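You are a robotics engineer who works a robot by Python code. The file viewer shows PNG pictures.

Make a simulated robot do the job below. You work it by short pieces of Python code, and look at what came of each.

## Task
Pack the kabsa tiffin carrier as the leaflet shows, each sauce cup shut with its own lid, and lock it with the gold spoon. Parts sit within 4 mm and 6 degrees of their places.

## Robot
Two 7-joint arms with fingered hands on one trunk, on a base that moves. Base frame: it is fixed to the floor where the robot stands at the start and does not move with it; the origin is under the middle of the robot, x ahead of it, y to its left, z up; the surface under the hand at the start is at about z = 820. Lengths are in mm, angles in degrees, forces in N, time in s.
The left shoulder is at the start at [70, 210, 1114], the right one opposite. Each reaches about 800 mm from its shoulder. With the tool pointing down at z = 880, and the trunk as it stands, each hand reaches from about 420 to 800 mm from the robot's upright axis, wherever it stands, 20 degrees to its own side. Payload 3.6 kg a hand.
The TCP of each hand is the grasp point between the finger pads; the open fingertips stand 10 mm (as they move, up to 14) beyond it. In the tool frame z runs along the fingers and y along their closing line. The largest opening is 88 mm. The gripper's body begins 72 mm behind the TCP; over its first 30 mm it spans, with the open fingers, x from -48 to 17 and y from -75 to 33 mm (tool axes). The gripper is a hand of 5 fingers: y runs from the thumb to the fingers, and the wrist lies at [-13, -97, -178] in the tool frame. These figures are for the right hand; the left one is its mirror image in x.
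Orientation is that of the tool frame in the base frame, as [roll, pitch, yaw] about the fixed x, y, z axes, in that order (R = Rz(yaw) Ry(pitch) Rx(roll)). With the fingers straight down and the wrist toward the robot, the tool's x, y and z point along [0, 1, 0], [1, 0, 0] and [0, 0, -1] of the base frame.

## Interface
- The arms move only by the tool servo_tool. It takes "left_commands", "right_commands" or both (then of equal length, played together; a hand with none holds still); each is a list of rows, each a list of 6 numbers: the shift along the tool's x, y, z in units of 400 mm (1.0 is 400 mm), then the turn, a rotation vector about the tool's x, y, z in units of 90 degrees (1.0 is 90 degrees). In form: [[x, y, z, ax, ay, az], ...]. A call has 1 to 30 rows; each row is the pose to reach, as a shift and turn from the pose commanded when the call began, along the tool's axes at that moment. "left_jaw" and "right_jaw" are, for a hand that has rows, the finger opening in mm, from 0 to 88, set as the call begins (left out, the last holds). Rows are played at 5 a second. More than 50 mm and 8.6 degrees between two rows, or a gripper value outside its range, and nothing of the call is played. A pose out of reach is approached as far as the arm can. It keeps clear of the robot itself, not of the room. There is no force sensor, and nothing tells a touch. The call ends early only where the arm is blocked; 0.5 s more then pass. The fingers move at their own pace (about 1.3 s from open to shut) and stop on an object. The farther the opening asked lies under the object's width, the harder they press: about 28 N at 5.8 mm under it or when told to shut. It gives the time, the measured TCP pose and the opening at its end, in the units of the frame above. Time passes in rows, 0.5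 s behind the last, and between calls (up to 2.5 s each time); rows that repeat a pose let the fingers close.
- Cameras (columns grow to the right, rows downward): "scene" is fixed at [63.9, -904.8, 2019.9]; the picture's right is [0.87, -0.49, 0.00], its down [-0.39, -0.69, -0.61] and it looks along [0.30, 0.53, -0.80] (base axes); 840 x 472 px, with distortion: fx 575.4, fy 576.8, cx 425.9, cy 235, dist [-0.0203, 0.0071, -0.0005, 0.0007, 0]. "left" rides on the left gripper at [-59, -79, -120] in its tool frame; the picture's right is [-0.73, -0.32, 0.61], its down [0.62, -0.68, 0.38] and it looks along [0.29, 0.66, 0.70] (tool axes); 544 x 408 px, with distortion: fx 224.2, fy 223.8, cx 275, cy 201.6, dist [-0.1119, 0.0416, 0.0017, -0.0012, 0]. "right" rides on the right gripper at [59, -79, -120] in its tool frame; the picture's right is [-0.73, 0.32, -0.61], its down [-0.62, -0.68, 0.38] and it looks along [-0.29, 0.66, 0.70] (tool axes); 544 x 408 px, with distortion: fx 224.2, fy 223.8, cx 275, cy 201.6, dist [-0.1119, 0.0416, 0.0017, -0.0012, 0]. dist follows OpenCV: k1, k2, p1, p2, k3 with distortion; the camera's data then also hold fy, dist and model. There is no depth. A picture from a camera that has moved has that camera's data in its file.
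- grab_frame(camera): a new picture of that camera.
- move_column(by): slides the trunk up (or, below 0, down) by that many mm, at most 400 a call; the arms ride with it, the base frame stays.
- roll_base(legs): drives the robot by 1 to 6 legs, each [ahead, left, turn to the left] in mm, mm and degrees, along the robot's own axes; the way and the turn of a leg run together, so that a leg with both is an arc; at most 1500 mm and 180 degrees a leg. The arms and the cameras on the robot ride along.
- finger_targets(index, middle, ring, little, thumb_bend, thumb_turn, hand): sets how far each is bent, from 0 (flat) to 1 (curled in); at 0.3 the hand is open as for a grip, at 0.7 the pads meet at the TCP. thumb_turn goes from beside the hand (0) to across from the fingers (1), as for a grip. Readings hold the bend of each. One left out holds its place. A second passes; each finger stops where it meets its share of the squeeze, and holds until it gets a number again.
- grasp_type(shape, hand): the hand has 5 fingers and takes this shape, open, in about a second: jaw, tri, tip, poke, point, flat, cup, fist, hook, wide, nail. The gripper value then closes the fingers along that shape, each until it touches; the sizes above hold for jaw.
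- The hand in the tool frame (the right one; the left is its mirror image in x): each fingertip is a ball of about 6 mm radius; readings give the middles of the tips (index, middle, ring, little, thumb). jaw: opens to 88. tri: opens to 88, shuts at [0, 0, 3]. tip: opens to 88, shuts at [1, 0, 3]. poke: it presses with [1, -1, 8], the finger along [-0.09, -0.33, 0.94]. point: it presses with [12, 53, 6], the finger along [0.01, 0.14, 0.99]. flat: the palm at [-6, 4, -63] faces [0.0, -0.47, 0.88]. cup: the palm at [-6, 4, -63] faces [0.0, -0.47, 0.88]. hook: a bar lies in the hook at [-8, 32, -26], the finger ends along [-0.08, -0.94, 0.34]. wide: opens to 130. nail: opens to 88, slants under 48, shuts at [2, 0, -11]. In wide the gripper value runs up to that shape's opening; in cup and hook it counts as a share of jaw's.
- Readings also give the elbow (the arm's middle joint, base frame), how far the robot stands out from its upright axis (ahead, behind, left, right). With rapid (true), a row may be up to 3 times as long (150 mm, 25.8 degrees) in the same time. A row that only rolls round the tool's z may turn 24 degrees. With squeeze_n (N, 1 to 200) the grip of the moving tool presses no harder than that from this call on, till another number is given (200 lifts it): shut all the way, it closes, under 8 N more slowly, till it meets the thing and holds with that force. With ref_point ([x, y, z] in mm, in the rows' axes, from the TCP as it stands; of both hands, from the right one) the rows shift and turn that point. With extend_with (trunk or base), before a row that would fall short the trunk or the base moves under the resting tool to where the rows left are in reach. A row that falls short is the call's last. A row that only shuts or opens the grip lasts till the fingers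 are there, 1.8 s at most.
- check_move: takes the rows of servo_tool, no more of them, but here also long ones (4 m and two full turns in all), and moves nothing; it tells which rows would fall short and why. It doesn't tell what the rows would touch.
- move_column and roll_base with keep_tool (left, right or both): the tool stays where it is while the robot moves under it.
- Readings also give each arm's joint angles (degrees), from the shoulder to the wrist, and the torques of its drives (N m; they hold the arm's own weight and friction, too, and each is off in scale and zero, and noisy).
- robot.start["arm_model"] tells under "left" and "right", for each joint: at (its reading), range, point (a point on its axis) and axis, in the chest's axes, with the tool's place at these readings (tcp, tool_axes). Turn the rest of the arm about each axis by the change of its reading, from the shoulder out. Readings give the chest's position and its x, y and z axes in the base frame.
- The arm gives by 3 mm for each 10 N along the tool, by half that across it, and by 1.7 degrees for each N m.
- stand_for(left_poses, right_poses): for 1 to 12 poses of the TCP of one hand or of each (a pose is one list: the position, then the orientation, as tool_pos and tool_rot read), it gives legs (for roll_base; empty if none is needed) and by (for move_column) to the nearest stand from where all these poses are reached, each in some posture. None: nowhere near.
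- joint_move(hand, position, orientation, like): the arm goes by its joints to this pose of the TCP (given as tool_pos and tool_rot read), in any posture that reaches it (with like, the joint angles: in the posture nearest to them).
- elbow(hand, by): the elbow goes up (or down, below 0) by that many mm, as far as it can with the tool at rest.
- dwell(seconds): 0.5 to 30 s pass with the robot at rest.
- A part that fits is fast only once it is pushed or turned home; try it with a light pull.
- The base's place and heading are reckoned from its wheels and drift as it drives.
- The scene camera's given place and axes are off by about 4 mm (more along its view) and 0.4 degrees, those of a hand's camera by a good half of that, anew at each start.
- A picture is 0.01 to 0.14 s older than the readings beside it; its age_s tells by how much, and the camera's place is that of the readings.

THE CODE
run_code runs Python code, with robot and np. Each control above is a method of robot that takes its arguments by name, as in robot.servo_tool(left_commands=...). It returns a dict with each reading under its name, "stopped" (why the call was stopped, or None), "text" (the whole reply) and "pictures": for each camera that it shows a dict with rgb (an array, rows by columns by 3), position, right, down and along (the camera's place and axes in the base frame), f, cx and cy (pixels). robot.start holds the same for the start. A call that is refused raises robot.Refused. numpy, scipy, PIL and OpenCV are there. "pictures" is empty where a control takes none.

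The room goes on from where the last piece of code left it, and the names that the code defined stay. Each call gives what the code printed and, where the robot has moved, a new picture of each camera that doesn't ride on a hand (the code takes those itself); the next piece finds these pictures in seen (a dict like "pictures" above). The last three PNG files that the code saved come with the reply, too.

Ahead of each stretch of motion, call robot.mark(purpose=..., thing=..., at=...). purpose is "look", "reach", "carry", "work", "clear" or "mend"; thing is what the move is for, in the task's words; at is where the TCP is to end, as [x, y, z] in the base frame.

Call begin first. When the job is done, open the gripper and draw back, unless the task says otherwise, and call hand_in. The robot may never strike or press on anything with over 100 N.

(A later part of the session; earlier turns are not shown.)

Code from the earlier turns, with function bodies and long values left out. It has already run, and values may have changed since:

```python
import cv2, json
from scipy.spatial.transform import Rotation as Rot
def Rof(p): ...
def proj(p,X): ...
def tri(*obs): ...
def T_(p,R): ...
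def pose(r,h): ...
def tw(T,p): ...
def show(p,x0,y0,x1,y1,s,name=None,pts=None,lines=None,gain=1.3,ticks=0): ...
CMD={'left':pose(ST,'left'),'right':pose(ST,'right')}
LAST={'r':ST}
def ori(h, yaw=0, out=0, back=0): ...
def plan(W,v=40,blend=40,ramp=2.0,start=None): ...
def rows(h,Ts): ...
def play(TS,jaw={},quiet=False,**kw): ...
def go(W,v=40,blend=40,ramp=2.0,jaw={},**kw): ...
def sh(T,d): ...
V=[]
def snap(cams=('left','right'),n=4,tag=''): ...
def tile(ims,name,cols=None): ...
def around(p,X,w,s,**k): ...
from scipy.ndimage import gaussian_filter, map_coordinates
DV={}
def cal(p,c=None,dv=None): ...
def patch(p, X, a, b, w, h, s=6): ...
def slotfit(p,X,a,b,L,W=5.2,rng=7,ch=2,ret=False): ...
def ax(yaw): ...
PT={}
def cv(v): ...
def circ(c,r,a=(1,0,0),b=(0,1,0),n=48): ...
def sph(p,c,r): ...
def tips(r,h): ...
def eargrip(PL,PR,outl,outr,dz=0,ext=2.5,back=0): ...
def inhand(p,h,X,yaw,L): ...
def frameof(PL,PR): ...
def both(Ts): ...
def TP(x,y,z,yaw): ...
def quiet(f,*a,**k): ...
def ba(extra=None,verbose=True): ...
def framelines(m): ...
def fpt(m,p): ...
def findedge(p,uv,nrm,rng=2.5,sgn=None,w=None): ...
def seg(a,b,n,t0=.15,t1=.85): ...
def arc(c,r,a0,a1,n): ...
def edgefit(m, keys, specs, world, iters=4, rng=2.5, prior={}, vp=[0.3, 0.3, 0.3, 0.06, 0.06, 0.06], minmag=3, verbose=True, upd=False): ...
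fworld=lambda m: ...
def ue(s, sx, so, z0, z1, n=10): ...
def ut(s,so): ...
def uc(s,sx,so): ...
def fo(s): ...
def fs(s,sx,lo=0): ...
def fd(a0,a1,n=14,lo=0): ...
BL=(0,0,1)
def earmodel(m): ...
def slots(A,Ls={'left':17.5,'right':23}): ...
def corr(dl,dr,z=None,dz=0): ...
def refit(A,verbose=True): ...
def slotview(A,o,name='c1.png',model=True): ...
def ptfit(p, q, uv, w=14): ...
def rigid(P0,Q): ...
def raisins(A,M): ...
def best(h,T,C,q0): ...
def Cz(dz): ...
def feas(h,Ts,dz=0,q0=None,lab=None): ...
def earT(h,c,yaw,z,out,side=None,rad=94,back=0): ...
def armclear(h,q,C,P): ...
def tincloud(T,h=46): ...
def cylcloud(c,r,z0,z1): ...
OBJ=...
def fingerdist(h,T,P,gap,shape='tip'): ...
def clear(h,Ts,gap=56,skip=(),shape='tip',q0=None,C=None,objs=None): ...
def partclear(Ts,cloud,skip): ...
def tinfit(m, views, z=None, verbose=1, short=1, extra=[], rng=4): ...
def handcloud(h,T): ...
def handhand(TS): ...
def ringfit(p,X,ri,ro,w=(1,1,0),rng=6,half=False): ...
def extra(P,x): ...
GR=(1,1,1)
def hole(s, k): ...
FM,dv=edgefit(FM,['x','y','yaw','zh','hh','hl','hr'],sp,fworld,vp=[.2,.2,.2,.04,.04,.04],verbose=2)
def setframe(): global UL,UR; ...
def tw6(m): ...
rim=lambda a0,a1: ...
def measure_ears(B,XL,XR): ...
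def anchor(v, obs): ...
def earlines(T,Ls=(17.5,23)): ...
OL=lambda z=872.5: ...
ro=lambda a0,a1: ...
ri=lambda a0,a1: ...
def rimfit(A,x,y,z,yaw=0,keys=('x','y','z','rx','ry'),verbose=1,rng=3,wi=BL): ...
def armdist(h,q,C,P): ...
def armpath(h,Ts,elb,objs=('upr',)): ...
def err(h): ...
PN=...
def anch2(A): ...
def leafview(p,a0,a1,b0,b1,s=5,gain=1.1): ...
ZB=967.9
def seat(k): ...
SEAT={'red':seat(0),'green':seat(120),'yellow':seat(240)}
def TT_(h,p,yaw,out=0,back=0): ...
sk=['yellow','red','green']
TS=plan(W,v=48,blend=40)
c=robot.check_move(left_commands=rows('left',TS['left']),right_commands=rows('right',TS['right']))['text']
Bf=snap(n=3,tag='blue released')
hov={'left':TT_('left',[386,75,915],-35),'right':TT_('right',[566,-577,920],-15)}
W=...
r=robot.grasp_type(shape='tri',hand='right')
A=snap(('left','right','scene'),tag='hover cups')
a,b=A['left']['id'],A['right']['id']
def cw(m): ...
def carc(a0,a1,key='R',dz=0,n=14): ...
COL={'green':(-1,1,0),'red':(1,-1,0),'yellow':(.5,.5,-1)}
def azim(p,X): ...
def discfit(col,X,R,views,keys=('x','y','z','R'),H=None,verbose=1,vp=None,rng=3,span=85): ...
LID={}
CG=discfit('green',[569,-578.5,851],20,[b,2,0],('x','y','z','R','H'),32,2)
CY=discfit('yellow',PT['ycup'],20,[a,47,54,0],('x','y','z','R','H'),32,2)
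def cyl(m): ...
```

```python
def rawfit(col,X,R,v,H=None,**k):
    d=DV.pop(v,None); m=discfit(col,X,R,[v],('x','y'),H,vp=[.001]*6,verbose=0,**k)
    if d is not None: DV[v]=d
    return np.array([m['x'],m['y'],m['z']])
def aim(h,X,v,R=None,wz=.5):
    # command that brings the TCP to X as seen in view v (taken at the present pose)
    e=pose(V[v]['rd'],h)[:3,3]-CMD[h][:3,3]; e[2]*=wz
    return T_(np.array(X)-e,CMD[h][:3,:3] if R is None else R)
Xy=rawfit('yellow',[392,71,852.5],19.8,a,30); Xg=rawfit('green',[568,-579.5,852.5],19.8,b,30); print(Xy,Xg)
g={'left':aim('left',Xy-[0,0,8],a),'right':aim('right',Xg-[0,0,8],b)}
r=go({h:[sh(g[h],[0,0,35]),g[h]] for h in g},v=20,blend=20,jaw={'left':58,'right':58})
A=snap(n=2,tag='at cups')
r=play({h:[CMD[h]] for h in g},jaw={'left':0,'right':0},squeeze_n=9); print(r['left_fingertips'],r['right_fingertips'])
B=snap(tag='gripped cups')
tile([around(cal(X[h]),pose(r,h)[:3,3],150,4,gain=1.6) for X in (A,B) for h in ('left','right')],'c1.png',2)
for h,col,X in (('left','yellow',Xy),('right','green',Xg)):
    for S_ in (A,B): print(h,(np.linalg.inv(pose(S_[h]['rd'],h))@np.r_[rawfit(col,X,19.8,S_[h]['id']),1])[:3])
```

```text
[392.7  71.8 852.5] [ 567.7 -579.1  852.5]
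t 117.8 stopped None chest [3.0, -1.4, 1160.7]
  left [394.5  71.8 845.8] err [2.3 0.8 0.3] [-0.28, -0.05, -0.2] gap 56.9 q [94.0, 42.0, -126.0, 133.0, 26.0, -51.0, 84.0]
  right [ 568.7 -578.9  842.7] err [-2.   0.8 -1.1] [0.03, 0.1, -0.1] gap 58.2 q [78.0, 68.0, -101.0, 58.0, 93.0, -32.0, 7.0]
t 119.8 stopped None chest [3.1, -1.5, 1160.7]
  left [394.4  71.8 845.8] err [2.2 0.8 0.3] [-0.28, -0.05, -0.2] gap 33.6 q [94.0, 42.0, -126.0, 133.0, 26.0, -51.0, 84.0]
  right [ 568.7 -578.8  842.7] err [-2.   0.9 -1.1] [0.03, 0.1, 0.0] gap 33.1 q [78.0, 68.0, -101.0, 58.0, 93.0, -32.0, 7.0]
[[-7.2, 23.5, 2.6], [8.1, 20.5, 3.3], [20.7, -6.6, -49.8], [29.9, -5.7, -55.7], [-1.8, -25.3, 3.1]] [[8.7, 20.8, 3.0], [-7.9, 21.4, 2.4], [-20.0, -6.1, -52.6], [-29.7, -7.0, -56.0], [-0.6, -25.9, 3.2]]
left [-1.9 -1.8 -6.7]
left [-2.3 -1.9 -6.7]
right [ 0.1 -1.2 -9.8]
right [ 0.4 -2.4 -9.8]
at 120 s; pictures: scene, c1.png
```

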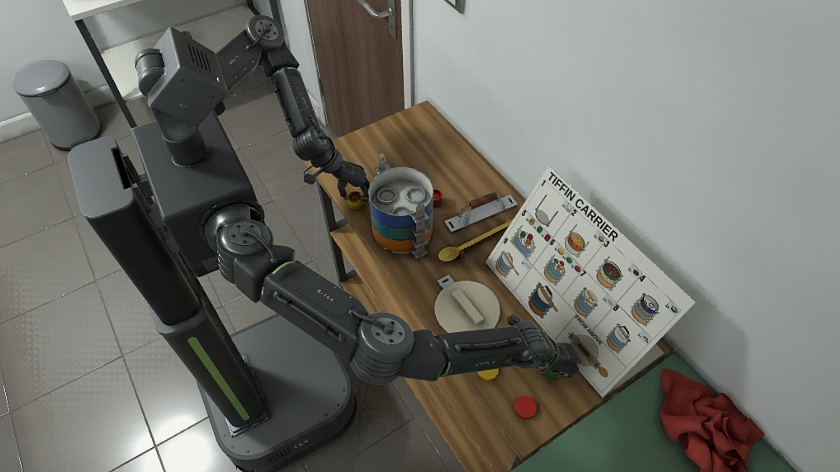

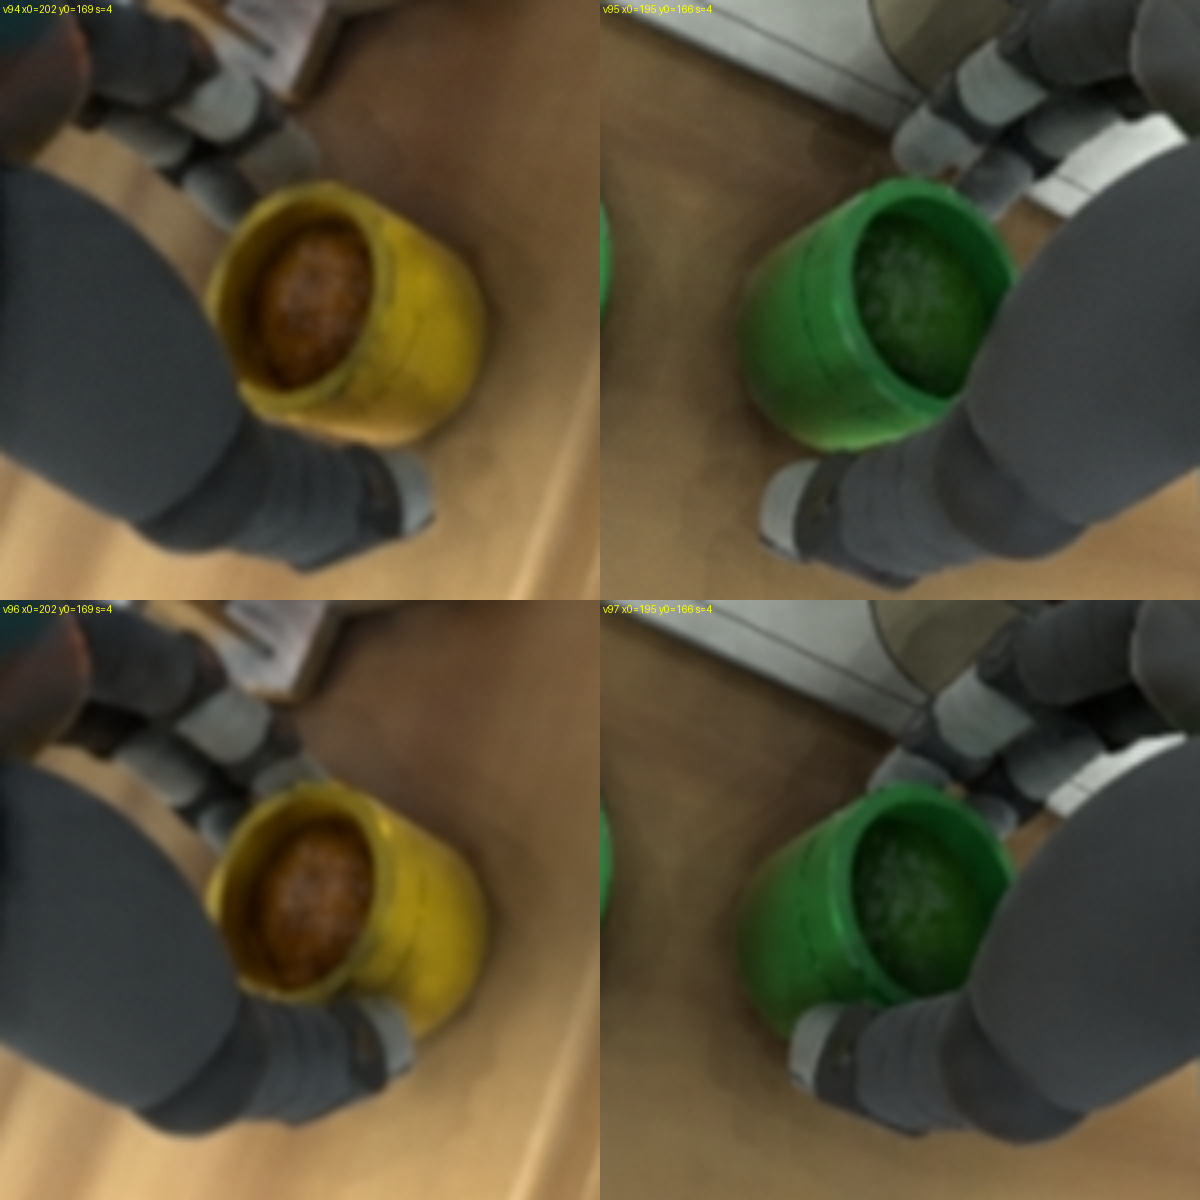

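```python
anch2(Bf)
def seatfit(v,X,rng=4): return ringfit2(cv(v),X,21.3,24,rng)
def ringfit2(p,X,ri,ro,rng):
    s=5; im,I,J=patch(p,X,[1,0,0],[0,1,0],ro+3+rng,ro+3+rng,s); g=im.mean(2).astype(np.float32); g=g-gaussian_filter(g,12)
    n=int((ro+3)*s); i=np.arange(-n,n+1)/s; rr=np.hypot(*np.meshgrid(i,i,indexing='ij'))
    t=gaussian_filter(((rr>ri)&(rr<ro)).astype(np.float32),2.5); mask=((rr>ri-2.5)&(rr<ro+2.5)).astype(np.float32)
    M=cv2.matchTemplate(g,t,cv2.TM_CCOEFF_NORMED,mask=mask); M[~np.isfinite(M)]=0; k=np.unravel_index(M.argmax(),M.shape)
    Y=np.array(X,float)+[I[0,0]+(k[0]+n)/s,J[0,0]+(k[1]+n)/s,0]; return proj(p,Y)[0],float(M.max()),Y
RING={}
for k in SEAT:
    f=[seatfit(v,SEAT[k]+[0,0,6]) for v in (89,90)]; X,e=tri(*[(cv(v),x[0]) for v,x in zip((89,90),f)]); RING[k]=X
    print(k,[(round(x[1],2),np.round(x[2],1).tolist()) for x in f],X,e)
mB=rimfit(Bf,FM['x'],FM['y'],968,2,wi=GR)
robot.mark(purpose='carry',thing='yellow sauce cup',at=(SEAT['yellow']+[0,0,25]).tolist())
INH={h:np.linalg.inv(pose(B[h]['rd'],h))@np.r_[rawfit(col,X,19.8,B[h]['id']),1] for h,col,X in (('left','yellow',Xy),('right','green',Xg))}
G0={h:CMD[h].copy() for h in CMD}
def over(h,k,yaw,dz,out=0):
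    R=ori(h,yaw,out); return T_(SEAT[k]+[0,0,32.5+dz]-R@INH[h][:3],R)
hv=over('left','yellow',-27,20)
W={'left':[sh(G0['left'],[-8,6,150]),TT_('left',[395,0,1050],-30),sh(hv,[0,0,70]),hv],
   'right':[sh(G0['right'],[-5,0,70]),TT_('right',[510,-470,980],0),TT_('right',[470,-370,1030],15),TT_('right',[460,-330,1045],20)]}
TS=plan(W,v=36,blend=45,ramp=2.5); print(len(TS['left']))
for h in TS: clear(h,TS[h],gap=40,shape='tri',skip=['yellow','green'])
cupc=cylcloud([0,0],20,-8,25)
partclear(TS['left'],cupc,['yellow']); partclear(TS['right'],cupc,['green']); handhand(TS); armpath('left',TS['left'],1100)
c=robot.check_move(left_commands=rows('left',TS['left']),right_commands=rows('right',TS['right']))['text']; print(c[:200])
```

```text
red [(0.8, [504.7, -67.9, 932.5]), (0.83, [503.7, -66.5, 932.5])] [503.2 -67.2 933.8] [0.4 0.4]
green [(0.84, [441.1, -34.1, 932.5]), (0.91, [440.3, -33.1, 932.5])] [440.4 -33.8 933.5] [0.4 0.4]
yellow [(0.74, [443.0, -106.2, 932.5]), (0.65, [443.4, -105.0, 932.5])] [ 442.8 -105.5  933.6] [0.2 0.2]
{'x': '462.28~1.07', 'y': '-68.59~0.68', 'z': '968.11~1.19', 'rx': '0.25~0.24', 'ry': '-0.57~0.24'}
16
left 21:index/orange . . . . . . . . . . . . . 19:index/blue 17:index/blue
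right 21:index/leaf . . . . . . . . . . . . . . .
45:orange 44:orange 47:orange 48:teal 49:blue 43:blue 40:blue 40:upr 37:upr 41:upr 49:blue 53:blue 40:blue 18:blue 18:blue 18:blue
27:leaf 28:leaf 36:leaf 44:leaf 55:leaf 72:leaf 90:leaf 108:leaf 126:leaf 143:leaf 158:leaf 173:leaf 180:blue 159:blue 149:blue 146:blue
[520, 520, 521, 522, 520, 494, 452, 410, 368, 322, 276, 227, 176, 154, 153, 153]
left 1100 128 132 142 158 177 190 193 196 198 195 185 174 155 125 107 101
every row is in reach
left fingertips at the last pose, as now bent (base frame): [[464.0, -121.0, 970.0], [468.0, -107.0, 970.0], [450.0, -83.0, 1023.0], [454.0, -75.0, 1028.0], [424.0, -94.0, 970.0]
at 120 s; pictures: scene
```

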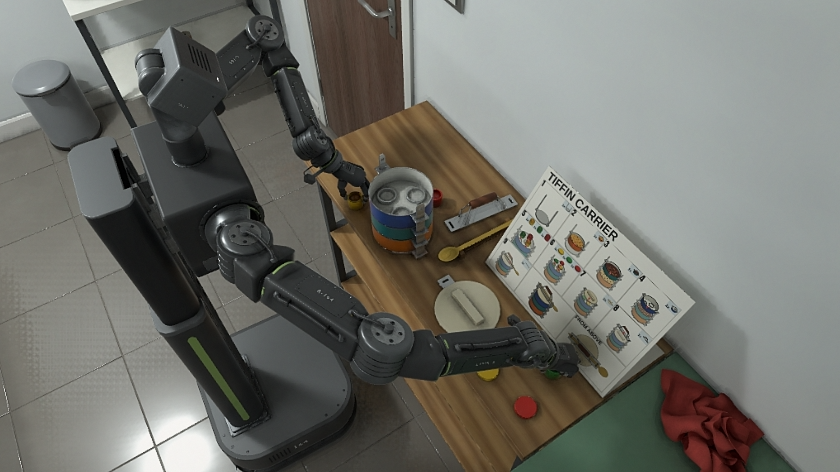

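```python
for k in SEAT: SEAT[k]=RING[k]-[0,0,6.5]
r=play(TS)
A=snap(('left','right','scene'),tag='yellow over')
a=A['left']['id']
Xc=(pose(r,'left')@INH['left'])[:3]
show(cv(a),150,80,544,408,3.5,'c1.png',lines=[circ(RING[k],22.6) for k in RING]+[circ(Xc,19.8),circ(Xc-[0,0,32],19.8),circ([462.2,-68.8,972.7],78.2)],gain=1.4)
print([ptfit(B[h],A[h],uv) for h,uv in (('left',(290,222)),('right',(255,220)))])
```

```text
t 123.5 stopped None chest [1.9, -2.1, 1157.3]
  left [ 444.2 -104.4  973.6] err [-0.8  0.2  1.3] [-0.09, 0.05, -0.1] gap 31.6 q [115.0, 6.0, -114.0, 110.0, 65.0, -55.0, 90.0]
  right [ 459.  -330.2 1044.2] err [-1.  -0.2 -0.8] [0.03, -0.09, -0.1] gap 32.1 q [97.0, 86.0, -84.0, 121.0, 87.0, -65.0, 17.0]
[(array([-0.8, -0.2]), 0.88), (array([ 0.4, -6. ]), 0.53)]
at 124 s; pictures: scene, c1.png
```

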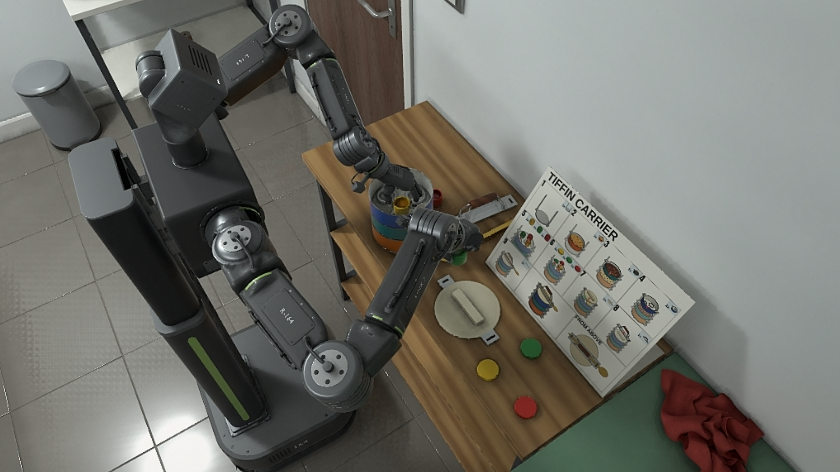

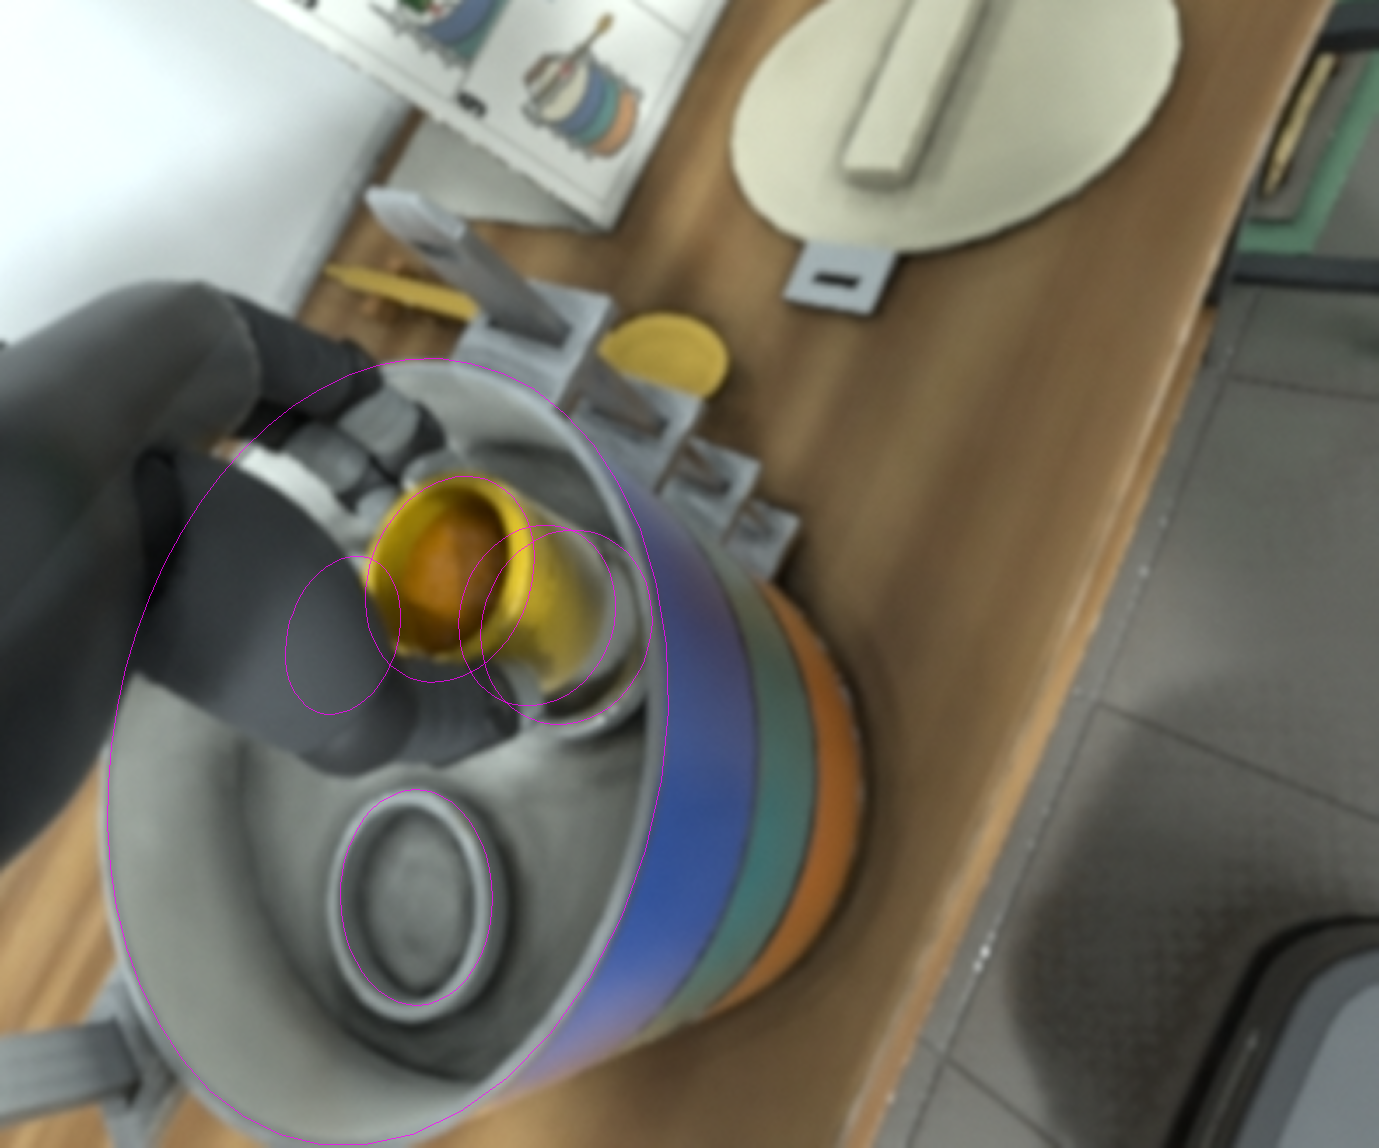

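```python
def anchor_tin(v,rings=(),rim=(),pts=(),verbose=1):
    # rings: (name,a0,a1) arcs of seat rings; rim: (a0,a1) arcs of the tin's outer rim edge
    p=cv(v); obs=list(pts)
    for k in rings:
        uv,sc,Y=seatfit(v,RING[k],4); obs.append((RING[k],uv))
        if verbose: print(k,round(sc,2),Y-RING[k],end='; ')
    print(anchor(v,obs))
def heldpos(h,v,col,R,v0,X0):
    # object fixed in the camera frame as in view v0, refined sideways by an edge fit
    p0=cv(v0); p=cv(v); c=Rof(p0)@(X0-p0['position']); X=p['position']+Rof(p).T@c
    m=discfit(col,X,R,[v],('x','y'),None,vp=[.001]*6,verbose=0); Y=np.array([m['x'],m['y'],m['z']]); print('held',X,'edge fit shift',Y-X); return X,Y
PN=[.8,.8,.8,.12,.12,.12]
anchor_tin(a,['green'],pts=[(PT['cL'],slotfit(cv(a),PT['cL'],*ax(4),17.5,rng=6)[0])])
print(seatfit(a,RING['yellow'],3))
X0y=rawfit('yellow',Xy,19.8,B['left']['id']); X0g=rawfit('green',Xg,19.8,B['right']['id'])
X,Y=heldpos('left',a,'yellow',19.8,B['left']['id'],X0y); print(Y-SEAT['yellow'])
tile([around(cv(a),Y-[0,0,25],110,7,lines=[circ(RING[k],22.6) for k in RING]+[circ(Y,19.8),circ(Y-[0,0,32],19.8),circ([462.2,-68.8,972.7],78.2)] if k else None,gain=1.4) for k in (1,0)]+[around(cal(X_['right']),pose(X_['right']['rd'],'right')[:3,3],110,7,gain=1.6) for X_ in (B,A)],'c1.png',2)
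```

```text
green 0.92 [1.2 3.  0. ]; [1.55, -0.83, 0.84, 0.08, 0.06, -0.11]
(array([309.5, 259. ]), 0.3236643970012665, array([ 441.6, -106.5,  933.6]))
held [ 442.6 -107.9  979.8] edge fit shift [-0.3  0.4  0. ]
[-0.6 -2.1 52.7]
at 124 s; pictures: c1.png
```

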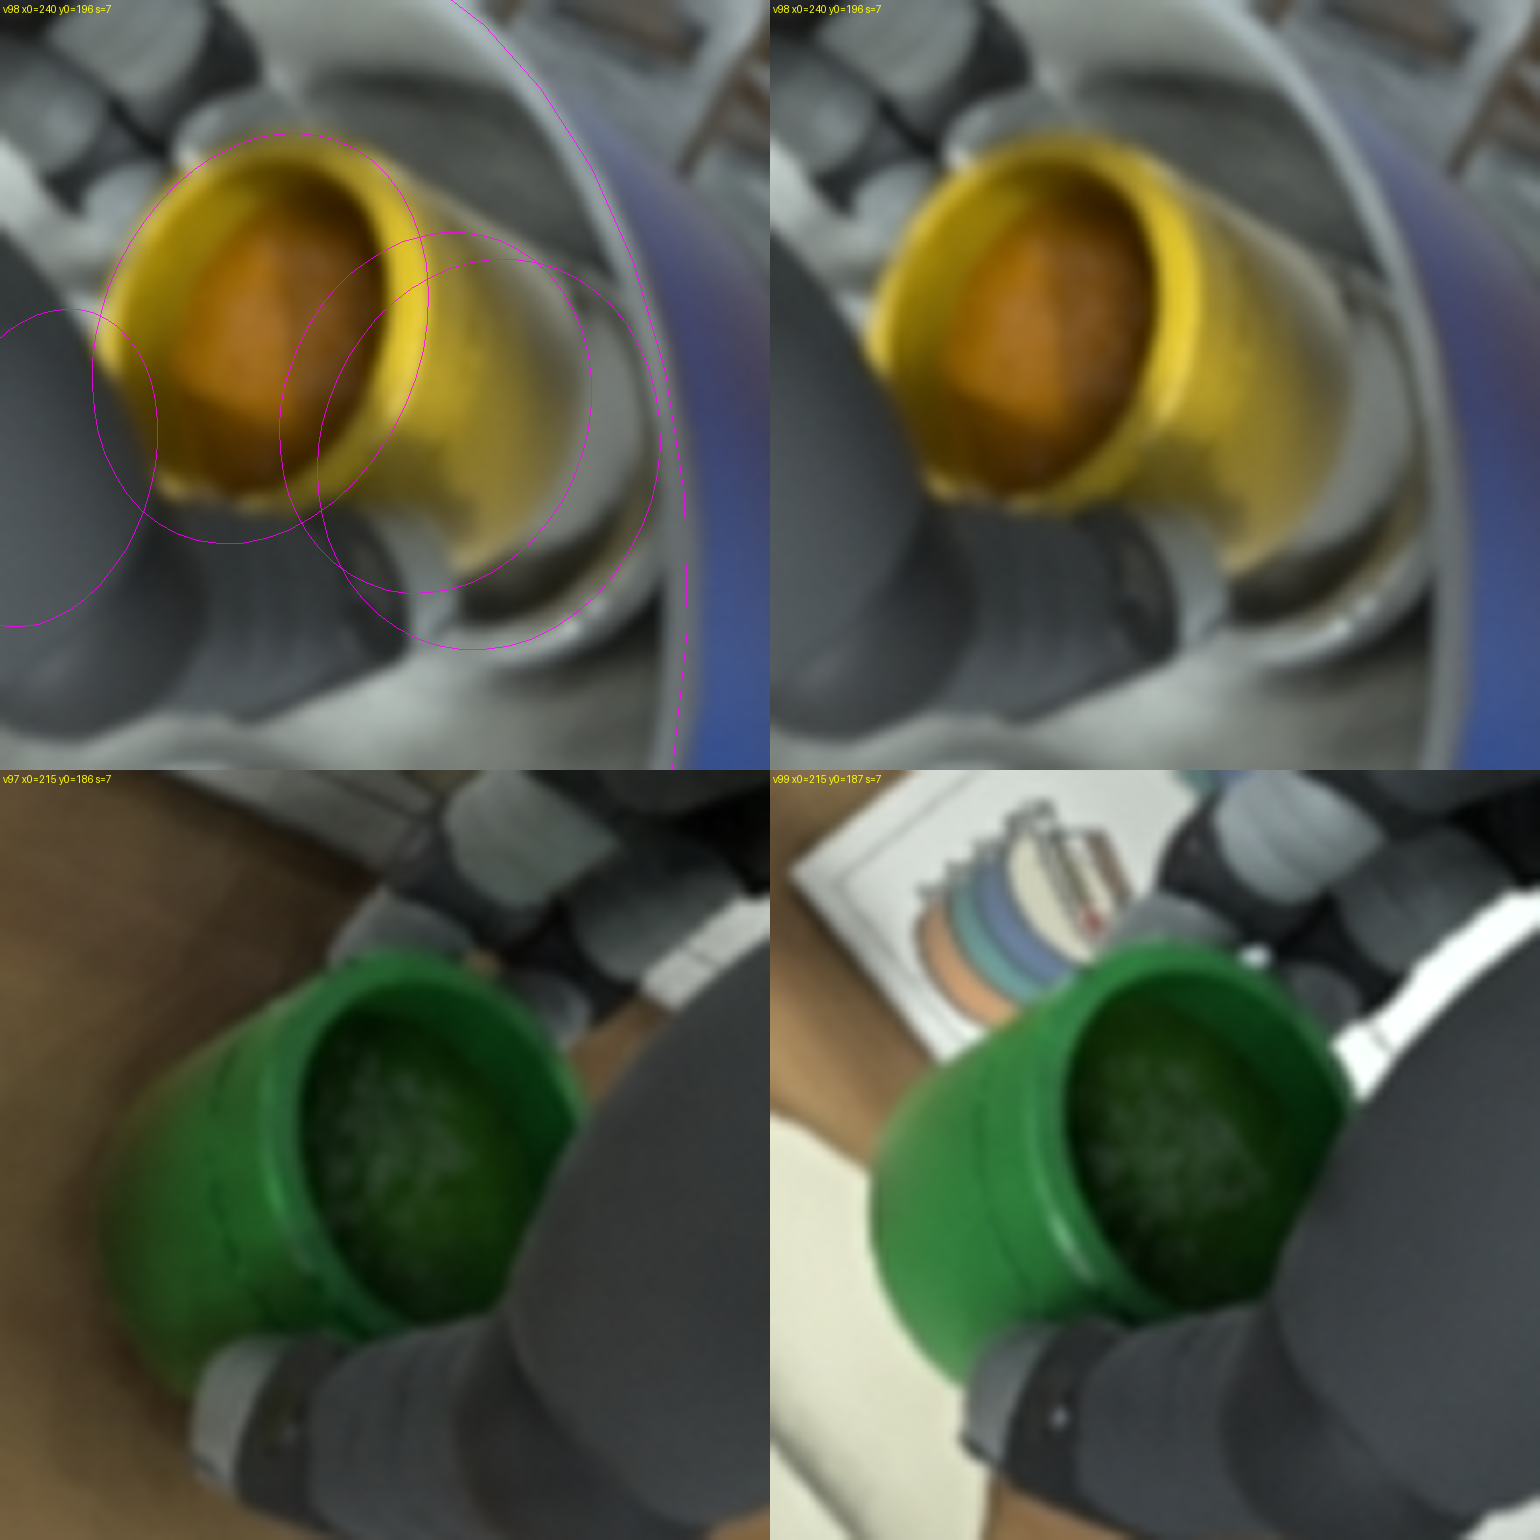

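```python
T1=sh(CMD['left'],[.4,2.1,-10]); T2=sh(T1,[0,0,-10.2])
r=go({'left':[T1,T2]},v=5,blend=2,ramp=1.2)
A2=snap(('left',),tag='yellow down'); a2=A2['left']['id']
anchor_tin(a2,['green'],pts=[(PT['cL'],slotfit(cv(a2),PT['cL'],*ax(4),17.5,rng=6)[0])])
X,Y=heldpos('left',a2,'yellow',19.8,B['left']['id'],X0y); print(Y-SEAT['yellow'],ptfit(A['left'],A2['left'],(290,222)))
tile([around(cv(a2),Y-[0,0,20],110,7,lines=[circ(RING[k],22.6) for k in RING]+[circ(Y,19.8),circ(Y-[0,0,32],19.8)] if k else None,gain=1.4) for k in (1,0)],'c1.png',2)
```

```text
t 125.3 stopped None chest [0.9, -2.6, 1158.2]
  left [ 445.5 -102.9  956.1] err [ 0.1 -0.4  4. ] [-0.23, -0.22, -0.2] gap 33.4 q [112.0, 6.0, -115.0, 110.0, 62.0, -55.0, 92.0]
green 0.89 [2. 3. 0.]; [1.87, -0.43, 0.89, 0.04, 0.06, -0.14]
held [ 442.8 -105.5  962.6] edge fit shift [2.2 0.8 0. ]
[ 2.2  0.8 35.5] (array([4. , 1.4]), 0.88)
at 125 s; pictures: scene, c1.png
```

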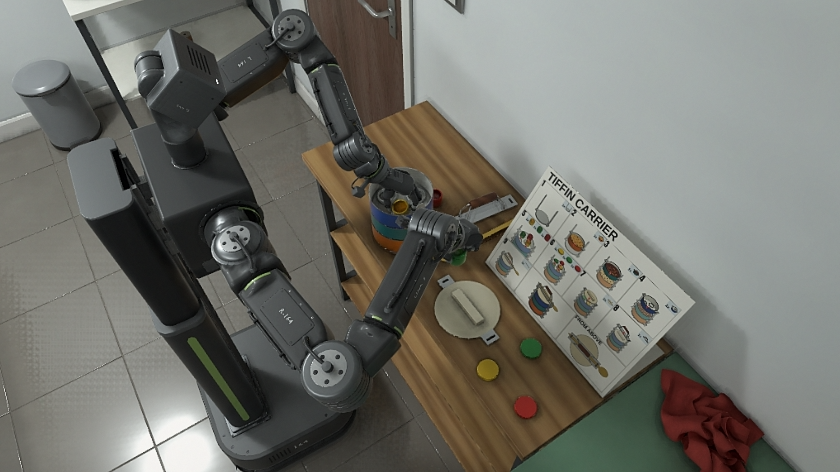

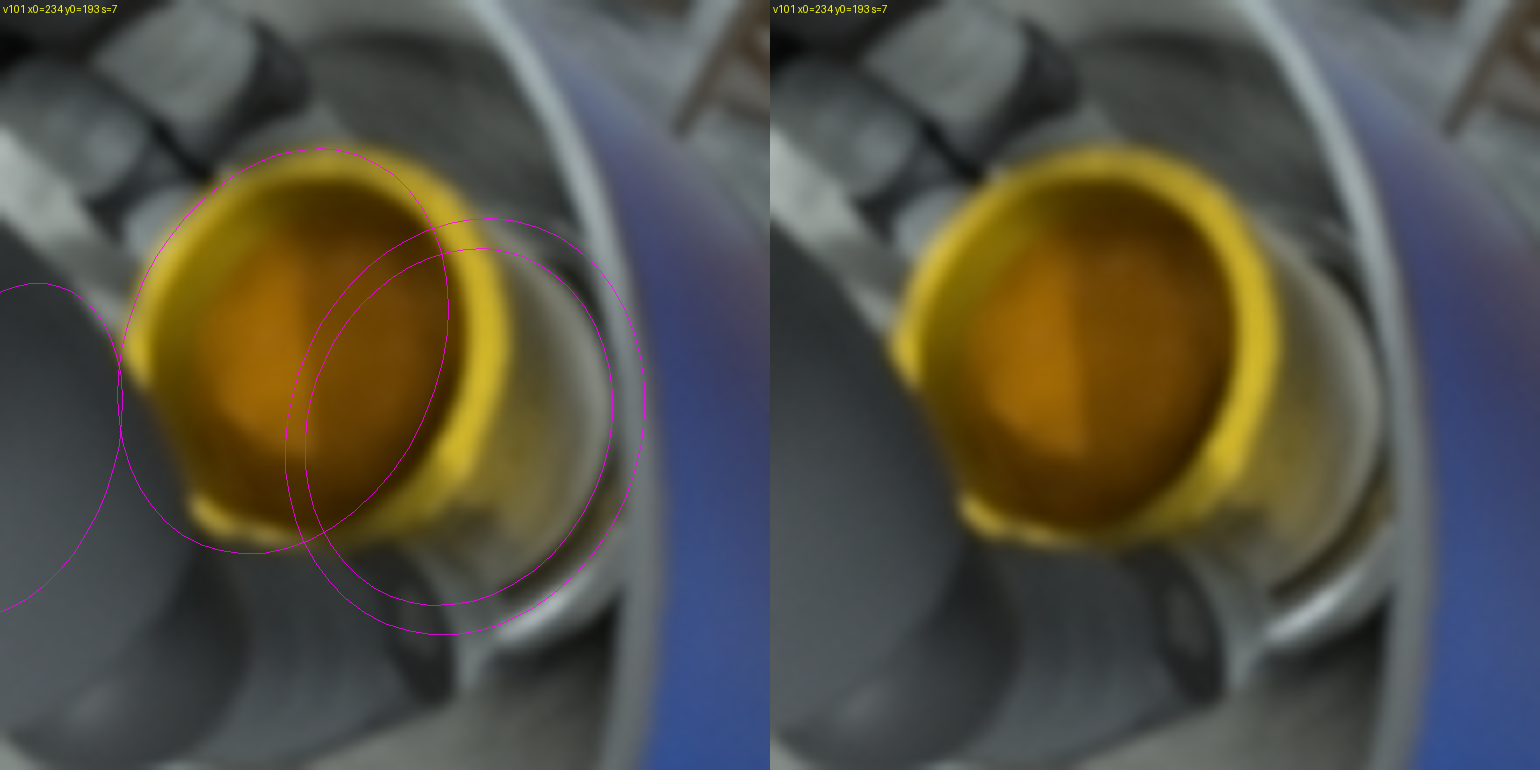

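```python
def cw6(m): return T_([m['x'],m['y'],m['z']],Rot.from_euler('xy',[m['rx'],m['ry']],degrees=True).as_matrix())
def cupfit(v,col,X,m0=None,keys=('x','y','z','rx','ry'),outer=(-100,100),inner=(-60,260),bot=(120,240),verbose=2,rng=3,prior={},R=19.8,Ri=15.9,H=31):
    m=dict(x=X[0],y=X[1],z=X[2],rx=0,ry=0,R=R,Ri=Ri,H=H); m.update(m0 or {}); az=azim(cv(v),X); sp=[]
    if outer: sp.append((v,carc(az+outer[0],az+outer[1]),COL[col],.25))
    if inner: sp.append((v,carc(az+inner[0],az+inner[1],'Ri',n=24),GR,.25))
    if bot: sp.append((v,carc(az+bot[0],az+bot[1],dz='H'),None,.4))
    return edgefit(m,list(keys),sp,cw6,vp=[.001]*6,rng=rng,verbose=verbose,iters=6,prior=prior)[0]
def cupl(m): return [tw(cw6(m),circ([0,0,0],m['R'])),tw(cw6(m),circ([0,0,0],m['Ri'])),tw(cw6(m),circ([0,0,-m['H']],m['R']))]
vB=B['left']['id']
kw=dict(outer=(-100,20),inner=(-210,15),bot=(-225,-115))
m0=cupfit(94,'yellow',X0y,**kw,keys=('x','y','z','Ri','H'),prior={'z':(852.5,.7)})
kw['Ri']=m0['Ri']; kw['H']=m0['H']
m1=cupfit(vB,'yellow',X0y,**kw)
m2=cupfit(a,'yellow',[442.3,-107.5,979.8],**kw)
m3=cupfit(a2,'yellow',[439,-106,962],m0=dict(ry=-12),**kw,rng=4)
tile([around(cv(v),[m['x'],m['y'],m['z']-12],100,7,lines=cupl(m)+([circ(RING['yellow'],21.3),circ(RING['yellow'],24)] if v>97 else []),gain=1.5) for v,m in ((94,m0),(vB,m1),(a,m2),(a2,m3))],'c1.png',2)
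for m in (m2,m3): print(tw(cw6(m),[0,0,-32.5])[0]-SEAT['yellow'])
Sc=snap(('scene','right'),tag='yellow tilt'); tile([around(cal(Sc['scene']),SEAT['yellow']+[0,0,30],50,16,gain=1.6,lines=cupl(m3)+[circ(RING['yellow'],22.6)]),around(cal(Sc['right']),SEAT['yellow']+[0,0,30],100,8,gain=1.6,lines=cupl(m3))],'c2.png')
```

```text
{'x': '392.14~0.61', 'y': '71.41~0.16', 'z': '852.34~0.64', 'Ri': '16.36~0.16', 'H': '30.95~0.71'}
['0:v94:14:0.07', '1:v94:23:-0.02', '2:v94:14:0.01']
{'x': '392.17~0.49', 'y': '71.06~0.17', 'z': '852.14~0.60', 'rx': '-0.29~0.76', 'ry': '0.28~0.49'}
['0:v96:14:0.06', '1:v96:24:-0.04', '2:v96:14:0.00']
{'x': '444.13~0.62', 'y': '-107.59~0.16', 'z': '978.21~0.75', 'rx': '-1.25~0.92', 'ry': '0.19~0.58'}
['0:v98:14:0.28', '1:v98:24:-0.29', '2:v98:13:-0.08']
{'x': '439.25~0.49', 'y': '-106.23~0.14', 'z': '965.23~0.58', 'rx': '2.77~0.75', 'ry': '-10.07~0.51'}
['0:v101:14:0.21', '1:v101:24:-0.29', '2:v101:14:-0.02']
[ 1.2 -2.8 18.6]
[2.1 0.8 6.2]
at 125 s; pictures: c1.png, c2.png
```

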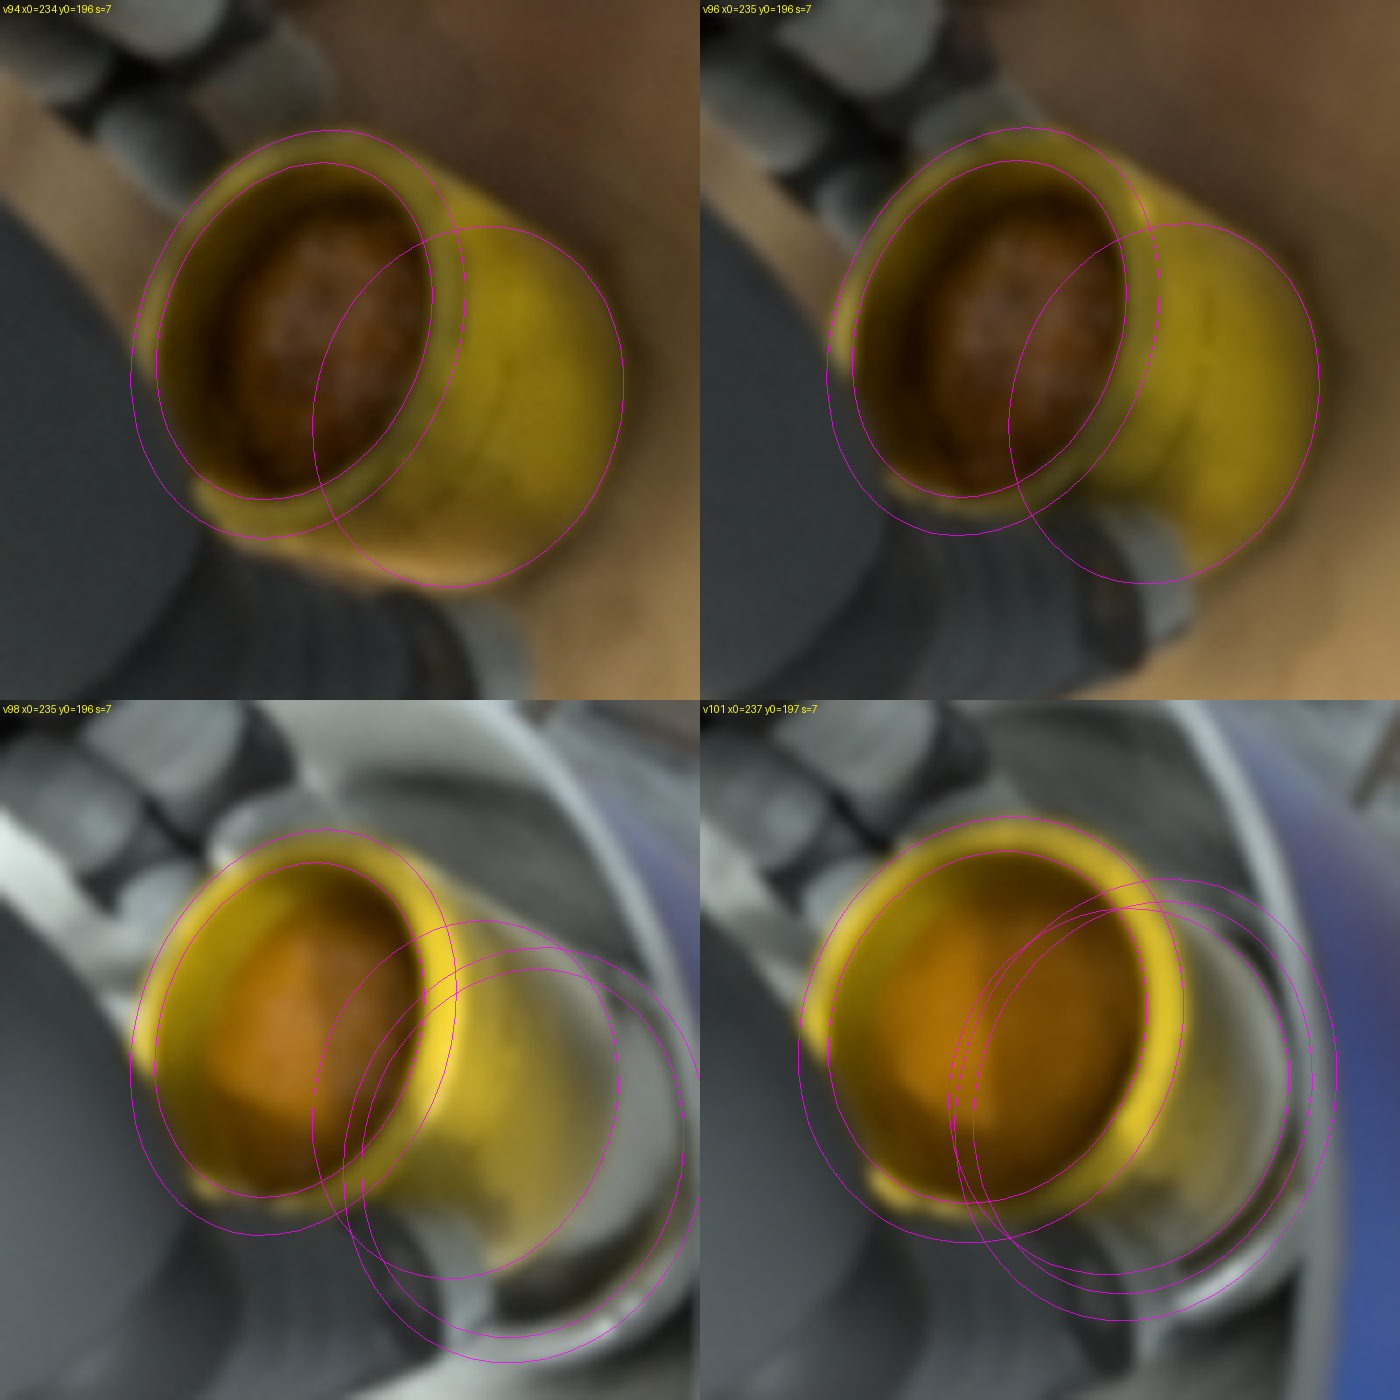

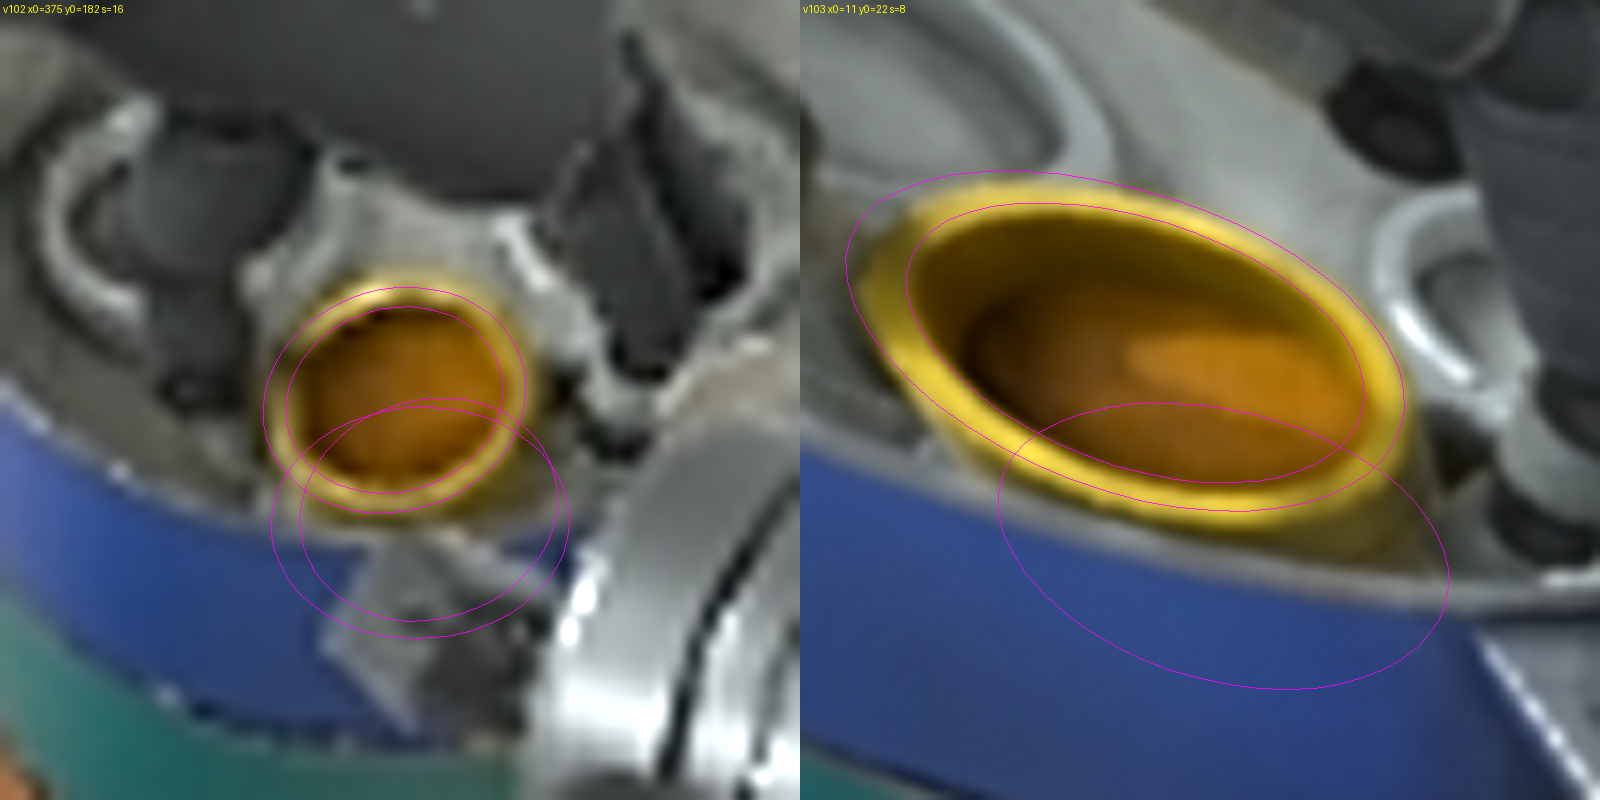

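```python
robot.mark(purpose='mend',thing='yellow sauce cup',at=(SEAT['yellow']+[0,0,25]).tolist())
r=go({'left':[sh(CMD['left'],[-.5,-.2,5]),sh(CMD['left'],[-2.3,-.7,10])]},v=4,blend=2,ramp=1)
A2=snap(('left','right'),tag='yellow up'); a2=A2['left']['id']
def anchor_rim(v,arcs,rings=(),seed=None,verbose=1):
    m=dict(x=462.2,y=-68.8,z=968.0,rx=0,ry=0,yaw=0,R=78.2,Ri=76.3,zr=4.7)
    sp=[(v,ro(a0,a1),BL,.3) for a0,a1 in arcs]
    def rg(k,a0,a1,R): return lambda m:arc(RING[k]-[462.2,-68.8,968.0],R,a0,a1,12)
    for k,a0,a1 in rings: sp+=[(v,rg(k,a0,a1,21.2),GR,.3),(v,rg(k,a0,a1,24.0),GR,.3)]
    return edgefit(m,[],sp,tw6,vp=PN,upd=True,rng=1.3,verbose=verbose)[1]
anchor_tin(a2,['green'],pts=[(PT['cL'],slotfit(cv(a2),PT['cL'],*ax(4),17.5,rng=6)[0])])
m4=cupfit(a2,'yellow',[439.5,-106.5,970],m0=dict(ry=-7),**kw,rng=4); print(tw(cw6(m4),[0,0,-32.5])[0]-SEAT['yellow'])
tile([around(cv(a2),SEAT['yellow']+[0,0,25],110,7,lines=cupl(m4)+[circ(RING['yellow'],21.3),circ(RING['yellow'],24),circ([462.2,-68.8,972.7],78.2)] if k else None,gain=1.4) for k in (1,0)]+[around(cv(a2),RING['green'],110,7,lines=[circ(RING['green'],21.3),circ(RING['green'],24),circ([462.2,-68.8,972.7],78.2)]),around(cal(A2['right']),SEAT['yellow']+[0,0,30],110,7,gain=1.6,lines=cupl(m4)+[circ([462.2,-68.8,972.7],78.2)]+[circ(RING[k],22.6) for k in RING])],'c1.png',2)
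```

```text
t 126.6 stopped None chest [2.8, -1.7, 1156.7]
  left [ 445.3 -103.2  962.4] err [2.2 0.  0.3] [-0.13, -0.04, -0.1] gap 33.6 q [113.0, 7.0, -114.0, 111.0, 63.0, -56.0, 91.0]
green 0.92 [1.4 2.4 0. ]; [1.39, -0.43, 0.88, 0.04, -0.01, -0.18]
{'x': '439.50~0.49', 'y': '-105.70~0.14', 'z': '971.14~0.59', 'rx': '0.19~0.68', 'ry': '-7.83~0.51'}
['0:v104:14:0.23', '1:v104:24:-0.29', '2:v104:11:-0.01']
[ 1.1 -0.1 11.8]
at 127 s; pictures: scene, c1.png
```

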